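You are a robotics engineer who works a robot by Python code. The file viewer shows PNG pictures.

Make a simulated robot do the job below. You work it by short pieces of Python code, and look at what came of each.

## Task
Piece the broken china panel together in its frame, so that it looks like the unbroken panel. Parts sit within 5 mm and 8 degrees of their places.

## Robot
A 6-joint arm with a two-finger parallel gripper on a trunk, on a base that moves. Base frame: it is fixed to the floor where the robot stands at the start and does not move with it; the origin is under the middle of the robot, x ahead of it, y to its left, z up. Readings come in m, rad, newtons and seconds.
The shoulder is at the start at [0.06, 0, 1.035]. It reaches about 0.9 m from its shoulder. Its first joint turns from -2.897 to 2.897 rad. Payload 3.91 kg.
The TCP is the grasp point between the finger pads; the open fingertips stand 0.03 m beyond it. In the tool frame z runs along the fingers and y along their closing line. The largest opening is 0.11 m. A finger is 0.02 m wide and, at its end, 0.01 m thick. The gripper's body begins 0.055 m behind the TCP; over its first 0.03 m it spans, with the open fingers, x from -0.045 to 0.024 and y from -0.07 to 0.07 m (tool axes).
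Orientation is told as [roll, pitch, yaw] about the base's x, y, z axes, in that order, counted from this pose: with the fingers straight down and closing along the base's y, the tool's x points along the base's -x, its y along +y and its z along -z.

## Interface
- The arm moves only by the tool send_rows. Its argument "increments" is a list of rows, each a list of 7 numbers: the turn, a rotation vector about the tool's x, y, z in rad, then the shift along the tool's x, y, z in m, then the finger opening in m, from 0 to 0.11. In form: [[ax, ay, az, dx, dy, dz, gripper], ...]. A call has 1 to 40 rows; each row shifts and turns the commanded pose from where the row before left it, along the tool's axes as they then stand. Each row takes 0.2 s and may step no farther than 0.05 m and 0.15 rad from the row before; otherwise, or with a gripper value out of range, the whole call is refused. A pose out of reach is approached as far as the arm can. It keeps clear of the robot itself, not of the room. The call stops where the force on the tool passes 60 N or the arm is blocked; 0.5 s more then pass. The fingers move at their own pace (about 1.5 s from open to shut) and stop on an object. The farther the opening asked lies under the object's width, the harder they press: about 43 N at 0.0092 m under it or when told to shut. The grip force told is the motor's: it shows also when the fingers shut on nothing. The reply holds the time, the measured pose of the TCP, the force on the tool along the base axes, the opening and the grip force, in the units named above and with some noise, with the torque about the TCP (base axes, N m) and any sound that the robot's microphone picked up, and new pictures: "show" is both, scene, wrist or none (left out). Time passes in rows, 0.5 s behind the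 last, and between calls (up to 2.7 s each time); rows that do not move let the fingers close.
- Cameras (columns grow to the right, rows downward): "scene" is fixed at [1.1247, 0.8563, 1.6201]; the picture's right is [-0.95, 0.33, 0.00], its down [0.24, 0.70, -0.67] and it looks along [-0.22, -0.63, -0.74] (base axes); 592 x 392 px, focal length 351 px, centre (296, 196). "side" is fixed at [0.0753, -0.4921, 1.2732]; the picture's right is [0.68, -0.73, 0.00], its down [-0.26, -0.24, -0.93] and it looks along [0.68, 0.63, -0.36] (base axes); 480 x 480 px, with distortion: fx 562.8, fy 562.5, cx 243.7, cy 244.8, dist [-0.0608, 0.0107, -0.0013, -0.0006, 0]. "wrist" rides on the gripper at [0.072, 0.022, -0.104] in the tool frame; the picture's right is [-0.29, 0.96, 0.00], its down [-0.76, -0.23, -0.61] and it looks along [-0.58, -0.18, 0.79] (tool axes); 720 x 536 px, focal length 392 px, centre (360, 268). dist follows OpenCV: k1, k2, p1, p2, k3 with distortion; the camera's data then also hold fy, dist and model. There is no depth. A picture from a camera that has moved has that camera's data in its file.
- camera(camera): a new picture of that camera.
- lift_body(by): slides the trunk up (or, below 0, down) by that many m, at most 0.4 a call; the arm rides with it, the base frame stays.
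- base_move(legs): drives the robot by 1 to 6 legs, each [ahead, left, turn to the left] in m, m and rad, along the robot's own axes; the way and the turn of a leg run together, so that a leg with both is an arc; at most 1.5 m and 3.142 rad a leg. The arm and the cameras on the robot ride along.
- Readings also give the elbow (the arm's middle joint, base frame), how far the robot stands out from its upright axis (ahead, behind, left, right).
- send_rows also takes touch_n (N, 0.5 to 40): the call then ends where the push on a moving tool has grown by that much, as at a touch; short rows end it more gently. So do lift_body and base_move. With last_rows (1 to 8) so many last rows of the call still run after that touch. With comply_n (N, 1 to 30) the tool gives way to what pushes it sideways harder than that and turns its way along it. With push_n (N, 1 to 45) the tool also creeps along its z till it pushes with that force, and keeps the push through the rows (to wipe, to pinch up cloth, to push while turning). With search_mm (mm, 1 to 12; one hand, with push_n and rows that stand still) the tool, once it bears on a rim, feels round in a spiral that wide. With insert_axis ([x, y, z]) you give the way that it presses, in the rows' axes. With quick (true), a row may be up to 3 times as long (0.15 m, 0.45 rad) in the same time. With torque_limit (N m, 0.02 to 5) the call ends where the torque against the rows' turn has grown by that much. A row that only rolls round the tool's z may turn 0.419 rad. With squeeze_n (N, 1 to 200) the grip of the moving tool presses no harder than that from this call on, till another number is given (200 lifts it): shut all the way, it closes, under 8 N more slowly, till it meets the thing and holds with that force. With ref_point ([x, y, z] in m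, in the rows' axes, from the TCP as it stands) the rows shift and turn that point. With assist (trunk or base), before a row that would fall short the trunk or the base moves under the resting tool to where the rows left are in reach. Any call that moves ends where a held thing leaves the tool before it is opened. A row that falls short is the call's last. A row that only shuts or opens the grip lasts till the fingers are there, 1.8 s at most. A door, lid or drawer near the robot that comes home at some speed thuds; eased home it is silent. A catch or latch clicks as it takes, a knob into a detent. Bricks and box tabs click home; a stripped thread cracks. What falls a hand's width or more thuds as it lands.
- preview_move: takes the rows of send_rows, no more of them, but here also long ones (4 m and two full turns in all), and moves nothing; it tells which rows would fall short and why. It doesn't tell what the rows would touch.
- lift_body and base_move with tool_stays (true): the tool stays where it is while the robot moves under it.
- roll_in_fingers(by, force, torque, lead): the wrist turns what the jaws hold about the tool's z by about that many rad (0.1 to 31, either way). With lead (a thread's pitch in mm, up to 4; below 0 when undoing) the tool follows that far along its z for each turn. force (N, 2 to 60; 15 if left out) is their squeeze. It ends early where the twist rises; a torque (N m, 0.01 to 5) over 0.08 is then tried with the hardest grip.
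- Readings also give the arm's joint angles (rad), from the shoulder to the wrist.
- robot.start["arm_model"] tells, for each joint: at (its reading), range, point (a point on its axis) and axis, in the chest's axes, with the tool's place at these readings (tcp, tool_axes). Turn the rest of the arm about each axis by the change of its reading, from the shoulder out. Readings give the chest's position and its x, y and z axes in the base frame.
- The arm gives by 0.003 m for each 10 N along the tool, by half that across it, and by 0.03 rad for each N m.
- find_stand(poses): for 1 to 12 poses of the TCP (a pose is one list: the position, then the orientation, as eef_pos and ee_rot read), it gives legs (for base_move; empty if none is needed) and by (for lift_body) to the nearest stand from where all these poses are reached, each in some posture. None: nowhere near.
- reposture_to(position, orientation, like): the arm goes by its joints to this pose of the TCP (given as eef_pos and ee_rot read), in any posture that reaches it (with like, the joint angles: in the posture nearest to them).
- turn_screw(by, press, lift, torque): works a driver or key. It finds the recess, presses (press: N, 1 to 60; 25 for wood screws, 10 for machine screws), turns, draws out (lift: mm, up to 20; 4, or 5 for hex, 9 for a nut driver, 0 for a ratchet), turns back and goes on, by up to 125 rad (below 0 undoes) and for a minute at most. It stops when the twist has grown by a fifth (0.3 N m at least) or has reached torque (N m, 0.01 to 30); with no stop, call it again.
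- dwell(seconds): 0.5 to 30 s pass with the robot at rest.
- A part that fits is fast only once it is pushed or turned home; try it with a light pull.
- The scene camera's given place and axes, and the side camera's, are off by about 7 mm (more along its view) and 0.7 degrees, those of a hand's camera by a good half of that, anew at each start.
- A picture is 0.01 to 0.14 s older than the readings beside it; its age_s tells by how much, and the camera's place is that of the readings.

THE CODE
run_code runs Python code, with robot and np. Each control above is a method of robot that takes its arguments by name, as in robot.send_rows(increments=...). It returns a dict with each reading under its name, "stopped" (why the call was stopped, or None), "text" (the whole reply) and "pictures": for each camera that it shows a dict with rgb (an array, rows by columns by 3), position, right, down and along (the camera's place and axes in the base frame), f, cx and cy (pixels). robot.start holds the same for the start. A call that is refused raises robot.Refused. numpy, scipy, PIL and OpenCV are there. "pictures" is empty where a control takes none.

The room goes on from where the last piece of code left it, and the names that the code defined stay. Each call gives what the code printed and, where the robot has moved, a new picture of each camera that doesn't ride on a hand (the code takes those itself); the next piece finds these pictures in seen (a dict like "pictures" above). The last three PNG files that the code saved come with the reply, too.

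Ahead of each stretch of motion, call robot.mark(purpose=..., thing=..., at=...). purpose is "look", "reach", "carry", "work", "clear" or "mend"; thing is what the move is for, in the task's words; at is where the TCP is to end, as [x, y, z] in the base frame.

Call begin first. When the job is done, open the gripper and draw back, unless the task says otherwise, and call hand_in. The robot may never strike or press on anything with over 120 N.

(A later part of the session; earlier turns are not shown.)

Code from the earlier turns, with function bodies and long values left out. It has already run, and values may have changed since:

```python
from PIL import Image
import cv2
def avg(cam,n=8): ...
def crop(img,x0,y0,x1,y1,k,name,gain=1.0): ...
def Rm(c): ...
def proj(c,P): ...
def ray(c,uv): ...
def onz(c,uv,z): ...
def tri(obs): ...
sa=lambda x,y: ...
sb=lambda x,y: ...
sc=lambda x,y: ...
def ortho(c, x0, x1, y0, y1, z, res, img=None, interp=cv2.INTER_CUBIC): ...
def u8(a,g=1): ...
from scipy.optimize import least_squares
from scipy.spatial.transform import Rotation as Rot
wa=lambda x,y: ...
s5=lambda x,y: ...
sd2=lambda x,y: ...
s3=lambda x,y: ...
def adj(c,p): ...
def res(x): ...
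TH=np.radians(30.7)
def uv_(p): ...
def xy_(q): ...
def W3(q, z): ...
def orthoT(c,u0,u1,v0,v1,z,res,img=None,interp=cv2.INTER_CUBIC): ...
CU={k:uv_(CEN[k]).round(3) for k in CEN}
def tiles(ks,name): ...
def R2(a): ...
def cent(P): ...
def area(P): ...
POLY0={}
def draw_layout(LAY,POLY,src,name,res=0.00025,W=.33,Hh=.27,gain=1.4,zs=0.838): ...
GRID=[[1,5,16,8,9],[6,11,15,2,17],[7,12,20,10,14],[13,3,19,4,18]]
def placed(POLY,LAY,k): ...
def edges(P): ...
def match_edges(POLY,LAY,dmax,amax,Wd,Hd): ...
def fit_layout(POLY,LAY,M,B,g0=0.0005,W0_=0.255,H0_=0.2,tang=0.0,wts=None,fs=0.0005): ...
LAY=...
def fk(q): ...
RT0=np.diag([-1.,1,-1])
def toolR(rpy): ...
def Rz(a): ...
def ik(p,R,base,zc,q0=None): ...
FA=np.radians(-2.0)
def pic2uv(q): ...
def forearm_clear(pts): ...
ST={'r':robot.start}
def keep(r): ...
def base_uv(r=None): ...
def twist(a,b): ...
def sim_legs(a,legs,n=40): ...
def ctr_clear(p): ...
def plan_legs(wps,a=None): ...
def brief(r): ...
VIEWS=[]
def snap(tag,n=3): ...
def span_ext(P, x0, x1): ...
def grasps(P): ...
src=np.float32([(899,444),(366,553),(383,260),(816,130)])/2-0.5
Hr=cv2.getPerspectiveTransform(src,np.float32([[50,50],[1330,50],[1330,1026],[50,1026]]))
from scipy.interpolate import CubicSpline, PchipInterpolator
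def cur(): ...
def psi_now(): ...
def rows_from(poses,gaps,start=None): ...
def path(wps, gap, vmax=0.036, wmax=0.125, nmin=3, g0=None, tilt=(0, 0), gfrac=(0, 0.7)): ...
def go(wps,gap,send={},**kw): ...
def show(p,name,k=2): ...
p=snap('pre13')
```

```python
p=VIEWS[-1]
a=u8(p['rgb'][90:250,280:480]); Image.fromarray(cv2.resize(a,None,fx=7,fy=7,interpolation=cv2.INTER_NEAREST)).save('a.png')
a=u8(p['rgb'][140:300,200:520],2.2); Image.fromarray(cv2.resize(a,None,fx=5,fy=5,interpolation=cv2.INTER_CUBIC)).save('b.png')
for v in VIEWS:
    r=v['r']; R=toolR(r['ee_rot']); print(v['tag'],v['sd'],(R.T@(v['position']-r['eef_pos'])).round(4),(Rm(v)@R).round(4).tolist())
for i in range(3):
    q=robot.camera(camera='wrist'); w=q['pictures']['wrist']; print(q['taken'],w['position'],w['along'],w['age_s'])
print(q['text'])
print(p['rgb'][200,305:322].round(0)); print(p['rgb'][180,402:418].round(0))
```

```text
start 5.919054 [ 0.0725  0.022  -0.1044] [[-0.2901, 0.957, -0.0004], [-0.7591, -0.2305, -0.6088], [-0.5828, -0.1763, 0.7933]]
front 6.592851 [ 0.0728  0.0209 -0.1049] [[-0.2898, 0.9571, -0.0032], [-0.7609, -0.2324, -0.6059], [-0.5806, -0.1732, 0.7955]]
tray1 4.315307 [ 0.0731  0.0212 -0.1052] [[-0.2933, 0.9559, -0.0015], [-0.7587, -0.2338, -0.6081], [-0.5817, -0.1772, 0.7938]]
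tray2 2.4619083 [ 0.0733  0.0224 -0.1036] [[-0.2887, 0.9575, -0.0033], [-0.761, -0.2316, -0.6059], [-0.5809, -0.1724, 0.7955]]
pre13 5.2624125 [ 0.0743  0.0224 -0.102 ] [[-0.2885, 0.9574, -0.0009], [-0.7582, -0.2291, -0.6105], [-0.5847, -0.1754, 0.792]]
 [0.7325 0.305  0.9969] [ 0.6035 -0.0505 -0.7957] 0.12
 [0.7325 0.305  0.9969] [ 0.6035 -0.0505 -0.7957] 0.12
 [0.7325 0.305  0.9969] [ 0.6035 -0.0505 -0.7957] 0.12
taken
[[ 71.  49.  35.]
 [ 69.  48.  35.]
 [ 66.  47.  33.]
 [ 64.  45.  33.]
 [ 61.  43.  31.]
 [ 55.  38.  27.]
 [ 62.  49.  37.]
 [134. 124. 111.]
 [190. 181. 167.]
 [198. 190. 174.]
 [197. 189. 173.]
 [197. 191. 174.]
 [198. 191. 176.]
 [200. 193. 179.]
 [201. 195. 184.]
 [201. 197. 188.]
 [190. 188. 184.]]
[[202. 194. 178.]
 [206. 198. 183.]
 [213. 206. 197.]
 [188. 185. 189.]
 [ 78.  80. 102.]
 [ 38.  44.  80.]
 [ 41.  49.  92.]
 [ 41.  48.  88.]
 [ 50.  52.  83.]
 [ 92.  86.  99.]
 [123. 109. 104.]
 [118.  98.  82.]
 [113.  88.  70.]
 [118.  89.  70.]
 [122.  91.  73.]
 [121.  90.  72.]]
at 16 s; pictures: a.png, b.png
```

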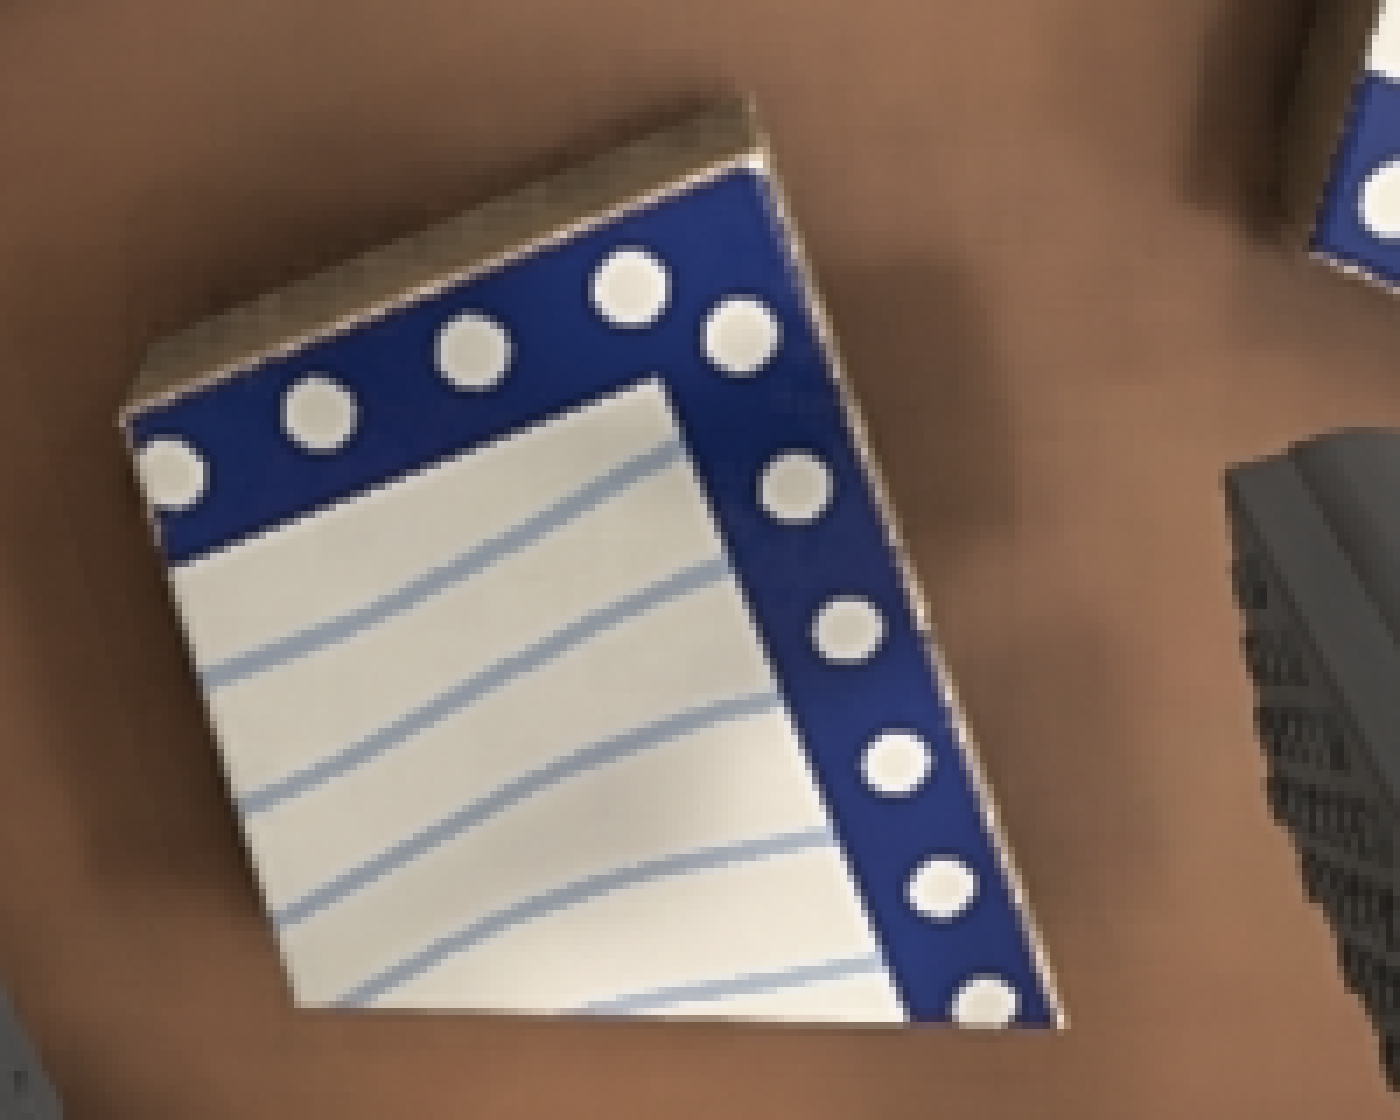

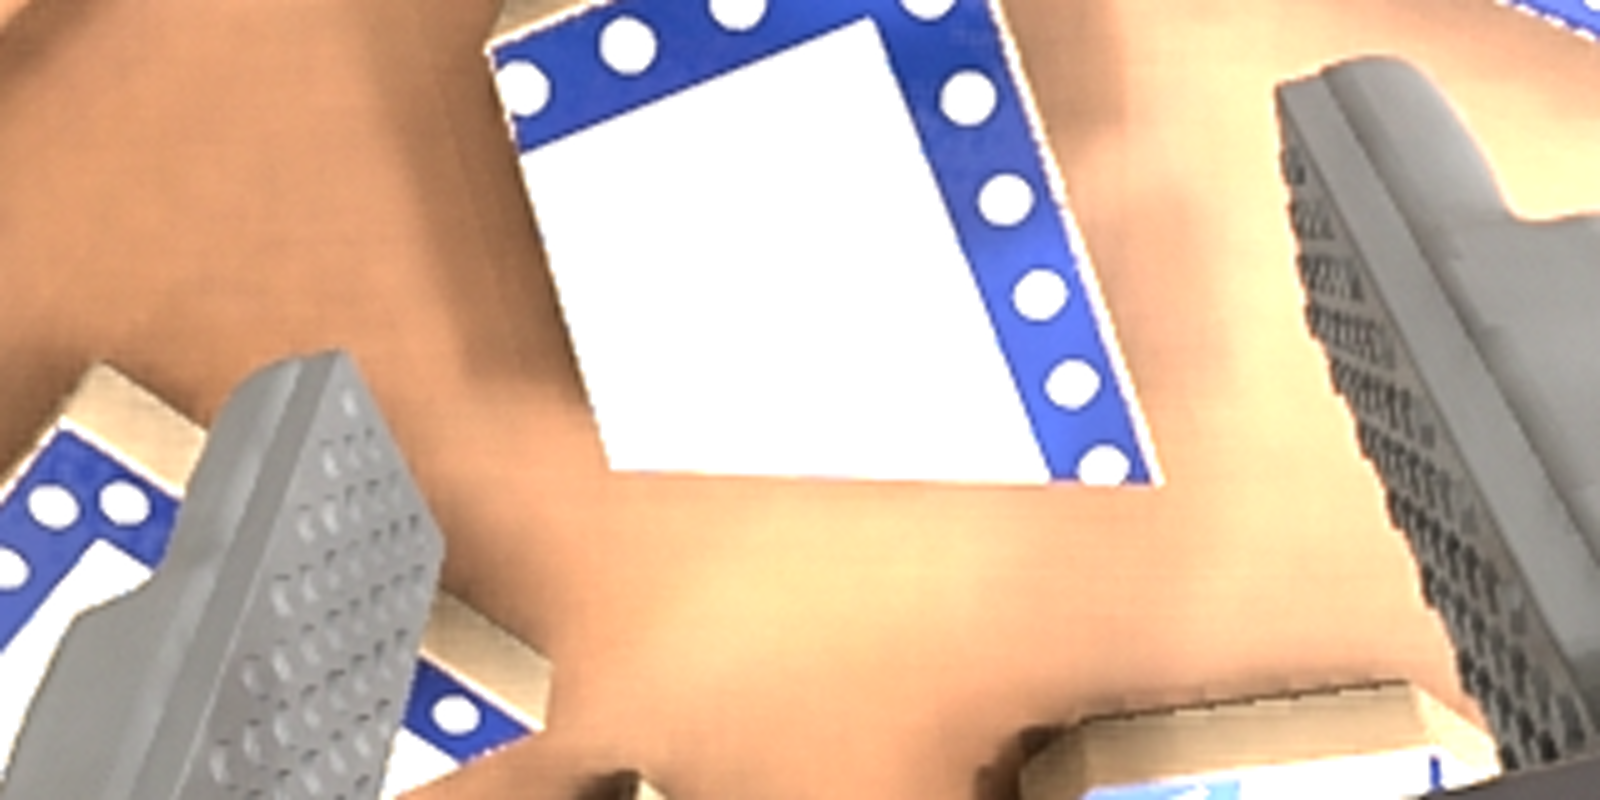

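```python
ims=[robot.camera(camera='wrist')['pictures']['wrist']['rgb'].astype(np.float32) for i in range(4)]
print([i.mean().round(2) for i in ims],VIEWS[-1]['rgb'].mean(),[np.abs(ims[i]-ims[0]).mean().round(2) for i in range(4)],np.abs(VIEWS[-1]['rgb']-ims[0]).mean())
g=lambda a:cv2.cvtColor(a[:280],cv2.COLOR_RGB2GRAY)
print(cv2.phaseCorrelate(g(ims[0]),g(ims[3])),cv2.phaseCorrelate(g(ims[0]),g(VIEWS[-1]['rgb'])))
for v in VIEWS: print(v['tag'],v['position'],v['right'],v['along'],v['r']['eef_pos'],v['r']['ee_rot'],v['r']['joint angles'])
Image.fromarray(u8(np.hstack([ims[0],128+3*(VIEWS[-1]['rgb']-ims[0]*VIEWS[-1]['rgb'].mean()/ims[0].mean())]))).save('a.png')
```

```text
[np.float32(88.04), np.float32(86.88), np.float32(88.34), np.float32(89.89)] 89.14462 [np.float32(0.0), np.float32(1.34), np.float32(0.84), np.float32(1.93)] 1.329277
((0.0061041986834879935, 0.002383156561904798), 0.9920164225646008) ((0.004397843381070743, -0.00011073666485117428), 0.9945337898937272)
start [ 0.2881 -0.0379  1.2194] [ 2.891e-01  9.573e-01 -8.000e-04] [ 0.5822 -0.1765 -0.7937] [0.3605, -0.0599, 1.1149] [-0.001, 0.001, 0.001] [0.197, 0.024, 0.0, 1.691, 0.0, 1.424, -0.197]
front [0.4813 0.4698 1.3295] [9.716e-01 2.365e-01 3.000e-04] [ 0.1437 -0.5893 -0.795 ] [0.5, 0.3963, 1.2247] [-0.003, 0.0, -1.038] [0.197, 0.026, 0.0, 1.691, 0.0, 1.424, -0.197]
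tray1 [0.7322 0.5484 1.2354] [ 7.806e-01  6.249e-01 -3.000e-04] [ 0.3786 -0.4733 -0.7954] [0.7804, 0.4898, 1.13] [-0.001, 0.003, -0.598] [-0.56, 0.438, 0.0, 1.506, 0.002, 1.199, 0.124]
tray2 [0.7484 0.374  1.1068] [0.4095 0.9124 0.007 ] [ 0.5566 -0.2436 -0.7943] [0.8186, 0.3426, 1.0034] [0.003, -0.003, -0.129] [-0.351, 0.885, 0.0, 1.197, 0.007, 1.061, -0.562]
pre13 [0.7325 0.305  0.9969] [ 0.0796  0.9968 -0.003 ] [ 0.6035 -0.0505 -0.7957] [0.8092, 0.2985, 0.8944] [-0.002, 0.007, 0.213] [-0.283, 1.124, 0.0, 1.105, -0.005, 0.913, -0.967]
at 16 s; pictures: a.png
```

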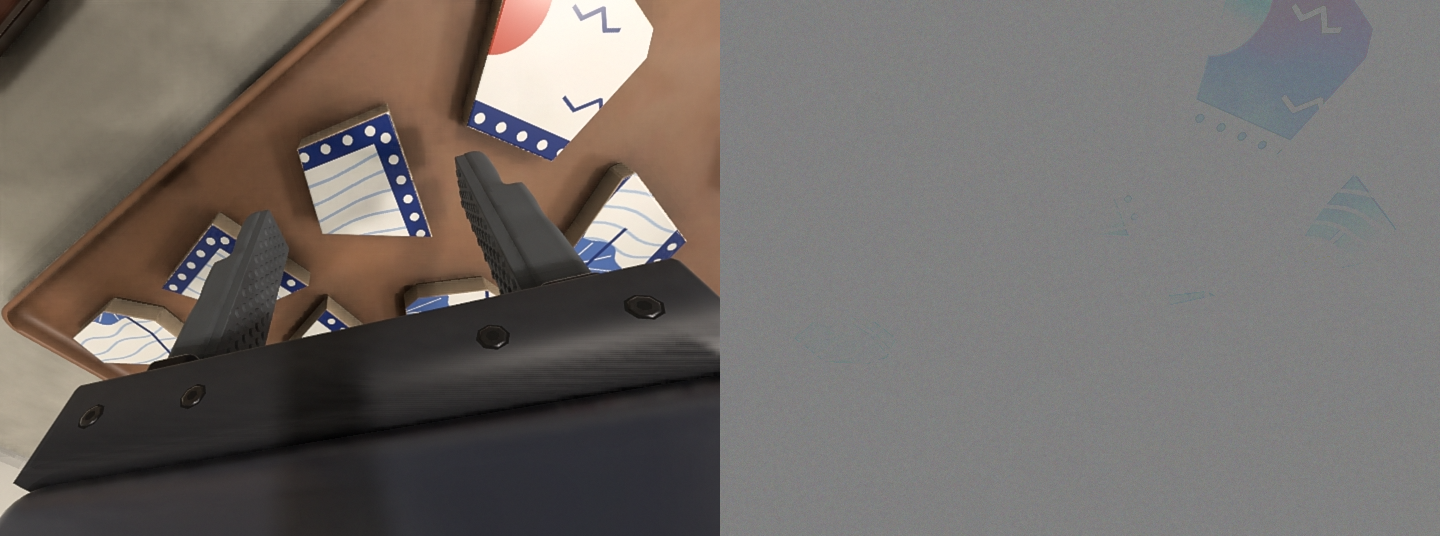

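```python
from scipy.ndimage import map_coordinates as mc, gaussian_filter1d
RC_NOM=np.array([[-0.2891,0.9573,0.0],[-0.7599,-0.2295,-0.6081],[-0.5821,-0.1758,0.7938]]); U_,_,Vt=np.linalg.svd(RC_NOM); RC_NOM=U_@Vt
PC_NOM=np.array([0.0727,0.0219,-0.1045])
MOUNT=np.zeros(6)   # shift (camera axes), turn (camera axes)
def mount(c,m=None):
    m=MOUNT if m is None else m; R=Rm(c); U_,_,Vt=np.linalg.svd(R); R=U_@Vt
    c=dict(c); c['position']=c['position']+m[:3]@R; Rn=Rot.from_rotvec(m[3:6]).as_matrix().T@R
    c['right'],c['down'],c['along']=Rn; return c
def tool_of(c):   # tool pose from the picture's given camera data
    R=Rm(c); U_,_,Vt=np.linalg.svd(R); R=(U_@Vt).T@RC_NOM; return c['position']-R@PC_NOM,R
def toolcam(m=None):
    return mount(dict(position=PC_NOM,right=RC_NOM[0],down=RC_NOM[1],along=RC_NOM[2],f=391.8,cx=360.,cy=268.),m)
TCAM=toolcam()
def grip_mask(gap,dil=3):
    m=np.zeros((536,720),np.uint8)
    cv2.fillPoly(m,[np.int32([(0,400),(80,383),(675,256),(720,246),(720,536),(0,536)])],1)
    for s in(-1,1):
        for (t,z0,z1) in[(0.011,-0.06,0.0305),(0.016,-0.06,0.009),(0.02,-0.06,-0.02)]:
            P=np.array([(x,s*(gap/2+y),z) for x in(-.0105,.0105) for y in(0,t) for z in(z0,z1)])
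            cv2.fillConvexPoly(m,cv2.convexHull(np.int32(np.round(proj(TCAM,P)-.5))),1)
    return cv2.dilate(m,cv2.getStructuringElement(cv2.MORPH_ELLIPSE,(2*dil+1,2*dil+1)))>0
def prep(v):
    if 'Y' not in v:
        a=v['rgb'].astype(np.float32); v['Y']=a@np.float32([.299,.587,.114]); v['Cb']=a[...,2]-0.8*a[...,0]
    return v
def edge_obs(v,A,B,inside,mask,rng=3.0,end=2.0,step=1.0,thr=45):
    # A,B: projected ends; inside: a pixel within the piece. Returns points on the white edge.
    L=np.linalg.norm(B-A)
    if L<2*end+3: return None
    t=(B-A)/L; n=np.array([t[1],-t[0]]); n=n if (A-inside)@n>0 else -n
    s=np.arange(end,L-end,step); o=np.arange(-rng-2.5,rng+2.51,0.25); C=A+s[:,None]*t
    G=C[:,None]+o[None,:,None]*n; ok=(G[...,0].min(1)>1)&(G[...,0].max(1)<719)&(G[...,1].min(1)>1)&(G[...,1].max(1)<535)
    if ok.sum()<3: return None
    G=G[ok];C=C[ok];s=s[ok]; co=[G[...,1]-.5,G[...,0]-.5]; ok=~(mc(mask.astype(np.float32),co,order=0)>0)[:,8:-4].any(1)
    Y=mc(v['Y'],co,order=1); g=gaussian_filter1d(Y,2.0,axis=1,order=1); i=10+np.argmin(g[:,10:-10],1); ar=np.arange(len(i))
    yi=Y[ar,i-8]; yo=Y[ar,i+8]; ok&=(yi-yo>thr)&(i>10)&(i<len(o)-11)&(Y[ar,i-10]>0.85*yi)
    a,b,c=g[ar,i-1],g[ar,i],g[ar,i+1]; d=o[i]+0.25*0.5*(a-c)/(a-2*b+c+1e-9)
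    if ok.sum()<3: return None
    ok&=yi>0.72*np.percentile(yi[ok],80)
    return line_fit(A,t,n,s[ok],d[ok])
def line_fit(A,t,n,s,d,tol=0.35):
    if len(s)<4: return None
    best=None; rs=np.random.RandomState(0)
    for _ in range(25):
        i,j=rs.choice(len(s),2,replace=False)
        if abs(s[i]-s[j])<2: continue
        k=(d[j]-d[i])/(s[j]-s[i])
        if abs(k)>0.25: continue
        e=np.abs(d-d[i]-k*(s-s[i])); sc=np.minimum(e,tol).sum()
        if best is None or sc<best[0]: best=(sc,e<tol)
    if best is None or best[1].sum()<4: return None
    m=best[1]
    for _ in range(2):
        pf=np.polyfit(s[m],d[m],1); e=np.abs(d-np.polyval(pf,s)); m2=e<tol
        if m2.sum()>=4: m=m2
    sm,sd=s[m].mean(),s[m].std(); ss=np.array([sm-sd,sm+sd])
    return dict(pts=A+ss[:,None]*t+np.polyval(pf,ss)[:,None]*n,n=n,N=int(m.sum()),rms=float(np.sqrt((e[m]**2).mean())))
def ov(v,cam,polys,name,k=2,obs=(),box=None,gain=1.0):
    x0,y0,x1,y1=box or (0,0,720,400)
    im=u8(cv2.resize(v['rgb'][y0:y1,x0:x1],None,fx=k,fy=k,interpolation=cv2.INTER_CUBIC),gain)
    T=lambda q:np.int32(np.round(((q-[x0,y0])*k-.5)*16))
    for P in polys:
        if ((P-cam['position'])@cam['along']).min()>0.02: cv2.polylines(im,[T(proj(cam,P))],True,(0,255,0),1,cv2.LINE_AA,4)
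    for o in obs:
        for q in o['pts']: cv2.circle(im,tuple(map(int,T(q))),24,(255,0,255),-1,cv2.LINE_AA,4)
    if name: Image.fromarray(im).save(name)
    return im
for v,nm in zip(VIEWS[2:5],'abc'):
    m=grip_mask(v['r']['finger_gap'],1); v2=dict(v,rgb=v['rgb']*(1+0.6*m[...,None]))
    ov(v2,mount(v),[W3(P,0.838) for P in POLY0.values()],nm+'.png')
```

```text
at 16 s; pictures: a.png, b.png, c.png
```

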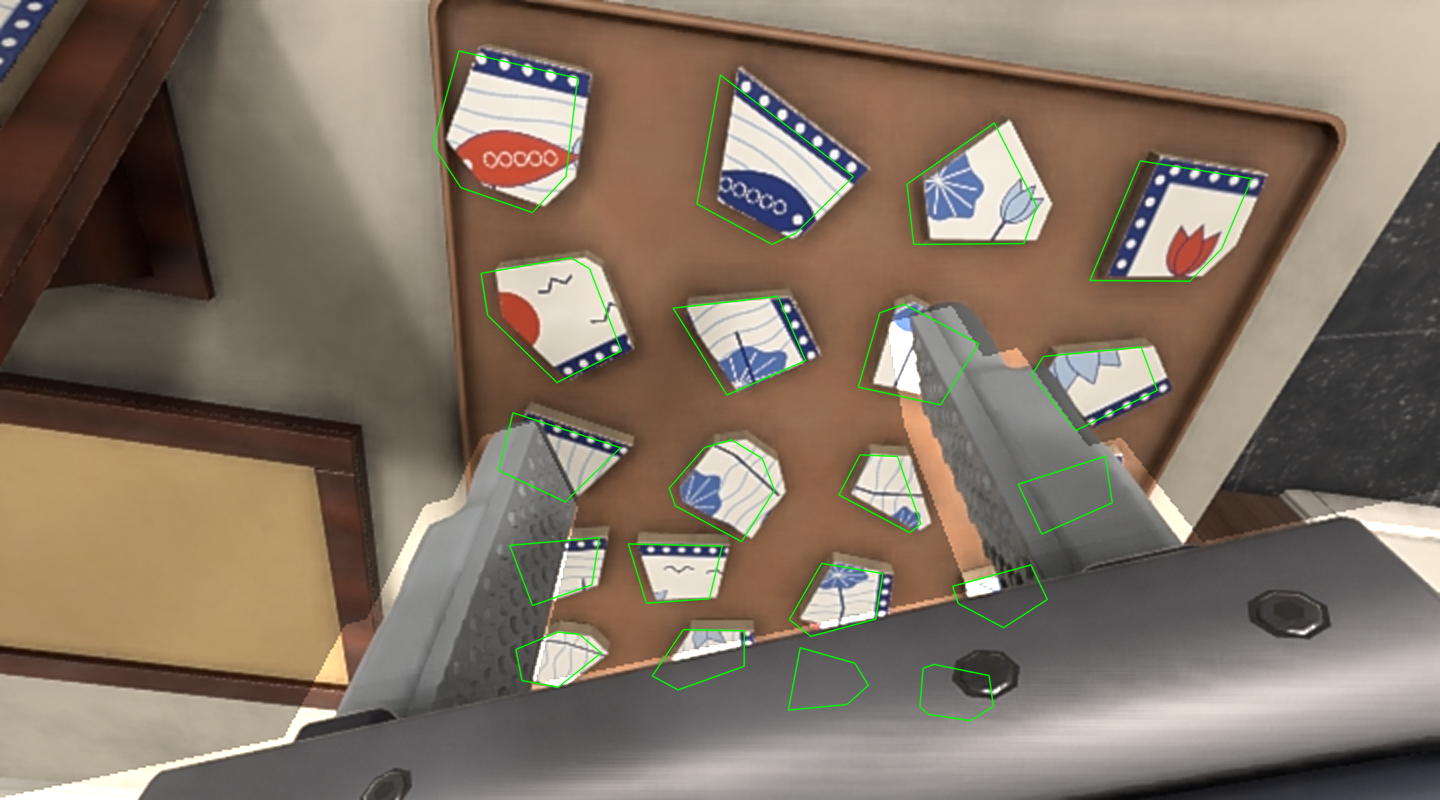

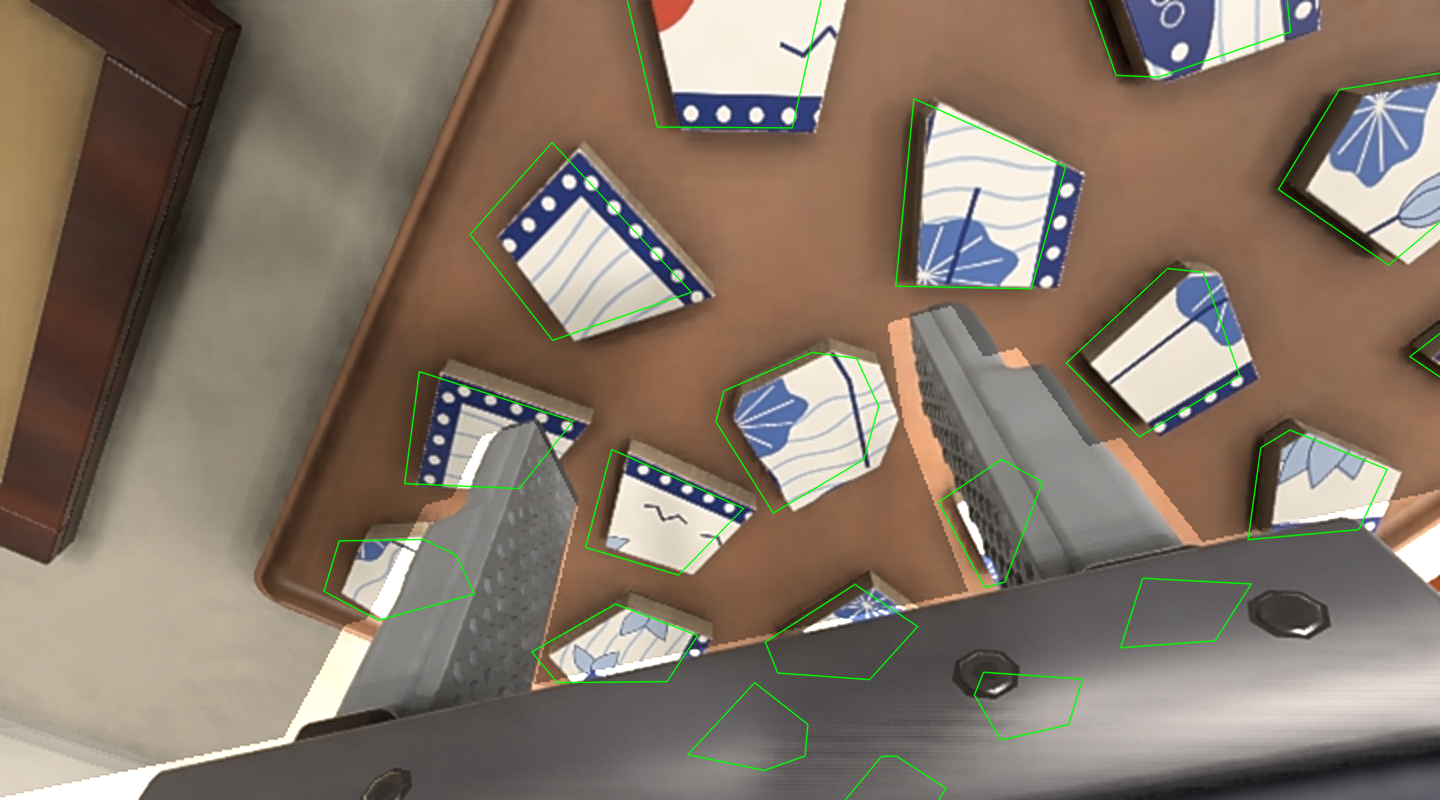

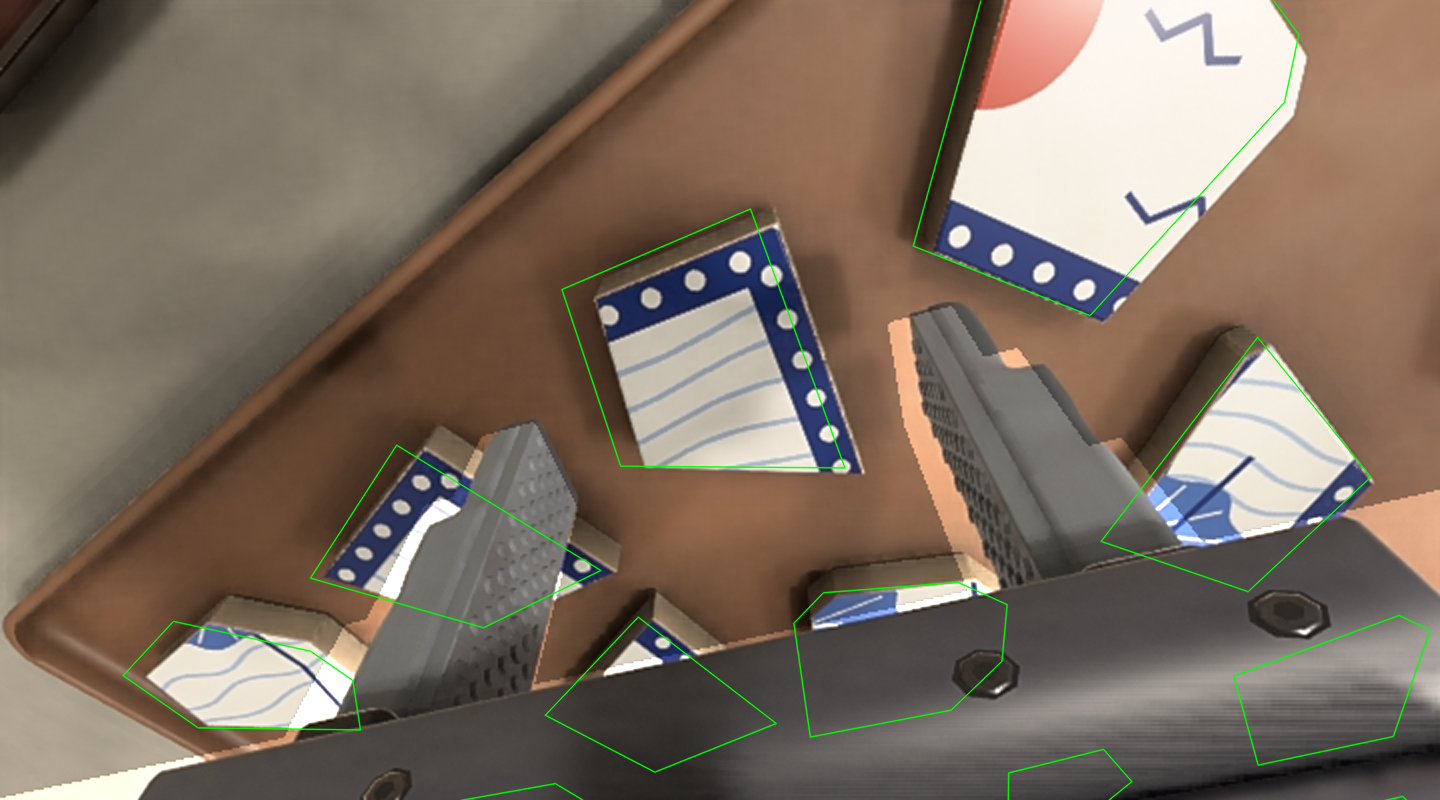

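```python
h=lambda x,y:np.array([x/2,y/2])
CL=[{3:h(578,148),4:h(778,221),2:h(523,412)},{3:h(713,296),4:h(864,473),2:h(633,447)},{3:h(576,340),4:h(645,467)},{3:h(499,237),4:h(595,299)},
{2:h(568,380),3:h(681,130),4:h(934,250)},{2:h(633,346),3:h(816,132),4:h(1103,321),1:h(1194,257)},
{2:h(687,305),3:h(935,104),4:h(1268,345),1:h(1240,206)},{2:h(820,355),3:h(1059,287),1:h(1375,192)},{2:h(738,391),3:h(918,285),1:h(1296,258)},
{2:h(480,46),1:h(1060,70)},{2:h(592,73),1:h(1155,50)},{2:h(545,206),1:h(1118,174)},{3:h(341,588),4:h(147,677)},{2:h(930,239),3:h(1305,190)},{2:h(1039,239),3:h(1409,263)}]
def ba_pts(TR,sig,vids,sp=0.0005,sr=0.001,extra=None,k1free=False):
    nv=len(vids); P0=np.array([onz(mount(VIEWS[list(t)[0]]),t[list(t)[0]],0.838)[0,:2] for t in TR])
    idx={i:[(j,t[i]) for j,t in enumerate(TR) if i in t] for i in vids}
    def res(x):
        m=x[:6]; z=x[6]; r=[m[:3]/0.004,m[3:]/0.007,[x[7]/(0.05 if k1free else 1e-6),x[8]/(0.01 if k1free else 1e-6)]]; P=np.c_[x[9+6*nv:].reshape(-1,2),np.full(len(TR),z)]
        for a,i in enumerate(vids):
            d=x[9+6*a:15+6*a]; c=adj(mount(VIEWS[i],m),d); c['dist']=[x[7],0,0,0,0]; c['f']=391.8*(1+x[8]); r+=[d[:3]/sp,d[3:]/sr]
            r.append(((proj(c,P[[j for j,_ in idx[i]]])-np.array([q for _,q in idx[i]]))/sig).ravel())
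        return np.concatenate(r)
    s=least_squares(res,np.r_[MOUNT,0.838,0,0,np.zeros(6*nv),P0.ravel()],loss='soft_l1',f_scale=2,x_scale=1e-3)
    cov=np.linalg.inv(s.jac.T@s.jac); return s,np.sqrt(np.diag(cov))
s,sd=ba_pts(CL,0.5,[1,2,3,4]); print(s.cost,s.x[:9].round(4),sd[:9].round(4)); print(s.x[9:33].reshape(-1,6).round(4))
MOUNT=s.x[:6].copy(); ZT=s.x[6]; DV={i:s.x[9+6*a:15+6*a] for a,i in enumerate([1,2,3,4])}
def vcam(i): return adj(mount(VIEWS[i]),DV.get(i,np.zeros(6)))
def dots(v):
    prep(v); a=v['rgb']; blue=(a[...,2]-a[...,0]>12)&(a[...,0]<110); Y=v['Y']
    loc=cv2.dilate(Y,np.ones((9,9))); m=((Y>0.62*loc)&(Y>100)).astype(np.uint8)
    n,lab,st,ce=cv2.connectedComponentsWithStats(m,connectivity=4); out=[]
    for j in range(1,n):
        x,y,w,hh,A=st[j]
        if A<6 or A>260 or max(w,hh)>2.2*min(w,hh) or A<0.6*w*hh or x<4 or y<4 or x+w>716: continue
        sl=np.s_[y-4:y+hh+4,x-4:x+w+4]; c=(lab[sl]==j).astype(np.uint8); k3=cv2.getStructuringElement(cv2.MORPH_CROSS,(3,3))
        d1=cv2.dilate(c,np.ones((3,3),np.uint8)); d2=cv2.dilate(d1,k3); ring=(d2>0)&(d1==0)
        if blue[sl][ring].mean()<0.85: continue
        bg=np.median(Y[sl][ring]); fg=np.percentile(Y[sl][c>0],60)
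        if bg>0.5*fg or Y[sl][ring].max()>0.6*fg: continue
        wt=np.clip((Y[sl]-bg)/(fg-bg)*1.3-.2,0,1)*d1; yy,xx=np.mgrid[sl]; out.append([(wt*xx).sum()/wt.sum()+.5,(wt*yy).sum()/wt.sum()+.5,wt.sum()])
    return np.array(out).reshape(-1,3)
DT={i:dots(VIEWS[i]) for i in range(1,5)}; print({i:len(d) for i,d in DT.items()})
TR=[];PP=[]
for i in(4,3,2,1):
    for q,P in zip(DT[i][:,:2],onz(vcam(i),DT[i][:,:2],ZT)):
        if uv_(P)[0]<0.42: continue
        d=[np.linalg.norm(P-x) for x in PP]
        if d and min(d)<0.002: TR[int(np.argmin(d))][i]=q
        else: TR.append({i:q}); PP.append(P)
TR=[t for t in TR if len(t)>1]; print(len(TR),sum(map(len,TR)))
for kf in(False,True):
    s,sd=ba_pts(TR,0.1,[1,2,3,4],k1free=kf); print(s.cost,np.std(s.fun),s.x[:9].round(4),sd[:9].round(4)); print(s.x[9:33].reshape(-1,6).round(4))
```

```text
39.69147128621058 [-0.0019  0.0043  0.0025  0.0029  0.003   0.0059  0.838   0.      0.    ] [0.0018 0.0032 0.0037 0.0043 0.003  0.0028 0.0046 0.     0.    ]
[[-0.0002 -0.0002 -0.     -0.0004  0.0003 -0.0001]
 [ 0.0004  0.0005 -0.0002  0.0008 -0.0003  0.0008]
 [-0.0005 -0.0006 -0.0002 -0.0008  0.0004 -0.0004]
 [ 0.0003  0.0003  0.0005  0.0006 -0.0001 -0.0003]]
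{1: 71, 2: 29, 3: 30, 4: 20}
27 62
11.410395985452254 0.40075543419664106 [-0.0029  0.0029  0.0017 -0.0014  0.0023  0.0033  0.8382  0.      0.    ] [0.0011 0.0027 0.0034 0.0016 0.002  0.0025 0.0043 0.     0.    ]
[[-0.0003 -0.0002 -0.     -0.0007  0.0004  0.0001]
 [ 0.0005  0.0007 -0.0004  0.001  -0.0003  0.0008]
 [-0.0003 -0.0007 -0.0005 -0.0003  0.0004 -0.0012]
 [ 0.0001  0.0002  0.0012  0.0002 -0.0002  0.0001]]
10.799013660600522 0.3855150284063441 [-0.0033  0.0026  0.0014 -0.0014  0.0028  0.0035  0.8378  0.0009  0.0034] [0.0012 0.0027 0.0034 0.0017 0.0021 0.0025 0.0043 0.0011 0.0032]
[[-0.0002 -0.0002  0.0001 -0.0006  0.      0.0002]
 [ 0.0004  0.0006 -0.0003  0.0009 -0.0002  0.0005]
 [-0.0003 -0.0007 -0.0006 -0.0004  0.0007 -0.0013]
 [ 0.0002  0.0003  0.0011  0.0002 -0.0004  0.0004]]
at 16 s; pictures: none, as the robot has not moved
```

```python
s,sd=ba_pts(TR,0.1,[1,2,3,4]); MOUNT=s.x[:6].copy(); ZT=s.x[6]; DV={i:s.x[9+6*a:15+6*a] for a,i in enumerate([1,2,3,4])}; TCAM=toolcam()
def ztile(v,x0,y0,w=70,hh=70,k=10,gain=1.8,pts=()):
    im=u8(cv2.resize(v['rgb'][y0:y0+hh,x0:x0+w],None,fx=k,fy=k,interpolation=cv2.INTER_CUBIC),gain)
    for q in pts: cv2.drawMarker(im,tuple(map(int,(q-[x0,y0])*k)),(255,0,0),cv2.MARKER_CROSS,10,1)
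    return im
def tips(g): return proj(TCAM,np.array([(x,s*g/2,0.03) for s in(-1,1) for x in(.01,-.01)]))
Image.fromarray(np.vstack([np.hstack([ztile(VIEWS[0],190,210,pts=tips(.1102)),ztile(VIEWS[0],495,130,pts=tips(.1102))]),np.hstack([ztile(VIEWS[4],235,200,pts=tips(.0702)),ztile(VIEWS[4],435,140,pts=tips(.0702))])])).save('a.png')
print(tips(.1102),tips(.0702))
```

```text
[[225.691552   218.82270741]
 [248.7547485  257.92438823]
 [511.01585239 137.97250637]
 [514.48394301 188.56000081]] [[272.11011016 205.6694297 ]
 [292.34300038 246.5463671 ]
 [453.39798726 154.29924746]
 [461.2434648  202.45758239]]
at 16 s; pictures: a.png
```

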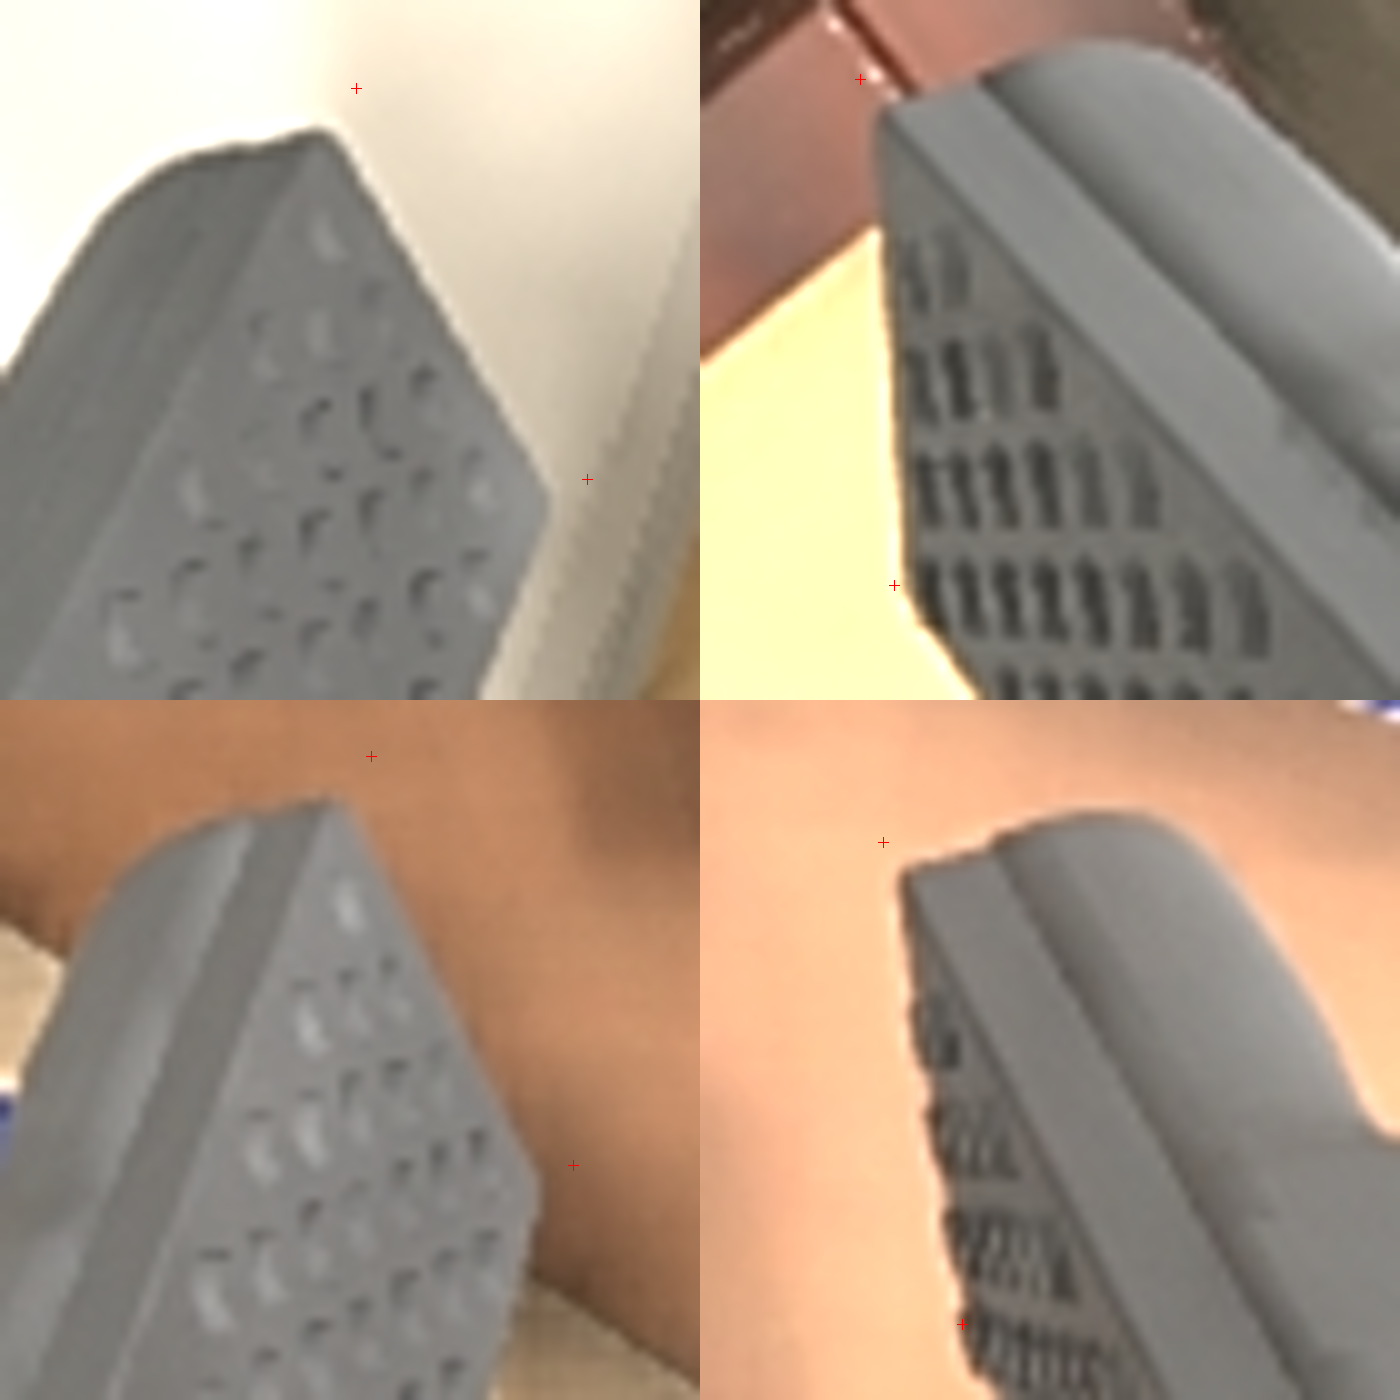

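```python
FO={0.11:np.array([[190+32.5,210+12.1],[190+55.3,210+49.6],[495+17.7,130+11.2],[495+20.8,130+61.0]]),0.07:np.array([[235+33.8,200+9.3],[235+54.3,200+48.5],[435+20.0,140+17.2],[435+26.8,140+66.0]])}
def finger_res(m,dl,hw):
    c=toolcam(m); return np.concatenate([(proj(c,np.array([(x,s*(g/2+dl),0.03) for s in(-1,1) for x in(hw,-hw)]))-q).ravel() for g,q in FO.items()])
def ba2(TR,vids,sig=0.06,sp=0.0005,sr=0.001):
    nv=len(vids); P0=np.array([onz(vcam(list(t)[0]),t[list(t)[0]],ZT)[0,:2] for t in TR])
    idx={i:[(j,t[i]) for j,t in enumerate(TR) if i in t] for i in vids}
    def res(x):
        m=x[:6]; z=x[6]; r=[m[:3]/0.004,m[3:]/0.007,finger_res(m,x[7],x[8])/0.25]; P=np.c_[x[9+6*nv:].reshape(-1,2),np.full(len(TR),z)]
        for a,i in enumerate(vids):
            d=x[9+6*a:15+6*a]; c=adj(mount(VIEWS[i],m),d); r+=[d[:3]/sp,d[3:]/sr]
            r.append(((proj(c,P[[j for j,_ in idx[i]]])-np.array([q for _,q in idx[i]]))/sig).ravel())
        return np.concatenate(r)
    s=least_squares(res,np.r_[MOUNT,ZT,0,0.01,np.zeros(6*nv),P0.ravel()],loss='soft_l1',f_scale=2,x_scale=1e-3)
    return s,np.sqrt(np.diag(np.linalg.inv(s.jac.T@s.jac)))
s,sd=ba2(TR,[1,2,3,4]); print(s.cost,s.x[:9].round(4),sd[:9].round(4)); print(s.x[9:33].reshape(-1,6).round(4)); print(finger_res(s.x[:6],*s.x[7:9]).round(2))
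MOUNT=s.x[:6].copy(); ZT=s.x[6]; DV={i:s.x[9+6*a:15+6*a] for a,i in enumerate([1,2,3,4])}; TCAM=toolcam(); print(TCAM)
```

```text
33.510973271816994 [-2.500e-03  1.700e-03  2.700e-03 -1.800e-03  3.600e-03 -2.000e-04
  8.369e-01  7.000e-04  9.800e-03] [0.0002 0.0002 0.0006 0.0011 0.0011 0.0008 0.0009 0.0002 0.0001]
[[-0.0005 -0.0006  0.0001 -0.0014  0.0002 -0.    ]
 [ 0.0002  0.0008 -0.0006  0.0009  0.0002  0.0006]
 [-0.0003 -0.0005 -0.0004 -0.0001  0.0002 -0.0013]
 [ 0.0006  0.0003  0.0015  0.0007  0.0001 -0.0001]]
[-0.02 -0.18 -0.06  0.61  0.02  0.08  0.   -0.09  0.36 -0.35 -0.19  0.47
 -0.36  0.22  0.28 -1.33]
{'position': array([ 0.07058487,  0.01862072, -0.10337397]), 'right': array([-0.28684016,  0.95797455, -0.00273379]), 'down': array([-0.75898068, -0.22899609, -0.60951548]), 'along': array([-0.58452635, -0.17275863,  0.79276945]), 'f': 391.8, 'cx': 360.0, 'cy': 268.0}
at 16 s; pictures: none, as the robot has not moved
```

```python
def vert_h(c,top,bot,z):
    P=onz(c,top,z)[0]; zs=np.linspace(z-0.025,z,501); e=np.linalg.norm(proj(c,np.c_[np.tile(P[:2],(501,1)),zs])-bot,axis=1); return round(z-zs[e.argmin()],4),round(e.min(),2)
Image.fromarray(np.vstack([np.hstack([ztile(VIEWS[4],190,200,gain=1.2),ztile(VIEWS[4],270,240,gain=1.2)]),np.hstack([ztile(VIEWS[2],130,200,gain=2.2),ztile(VIEWS[0],330,230,gain=1.6)])])).save('a.png')
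def tile_k(i,k,res=0.00025,half=0.05,poly=None):
    u,v=CU[k]; t=u8(orthoT(vcam(i),u-half,u+half,v-half,v+half,ZT,res))
    if poly is not None:
        q=np.stack([(poly[:,0]-u+half)/res-.5,(v+half-poly[:,1])/res-.5],1); cv2.polylines(t,[np.int32(q*16)],True,(0,255,0),1,cv2.LINE_AA,4)
    cv2.putText(t,'%d/%d'%(k,i),(5,25),0,0.8,(255,255,0),2); return t
T=[tile_k(i,k) for k,i in[(1,2),(2,2),(3,2),(4,2),(5,2),(6,3),(7,3),(8,2),(10,2),(12,3),(13,4),(16,3)]]
Image.fromarray(np.vstack([np.hstack(T[i:i+4]) for i in range(0,12,4)])).save('b.png')
Image.fromarray(tile_k(4,13,res=0.00007,half=0.045)).save('c.png')
```

```text
at 16 s; pictures: a.png, b.png, c.png
```

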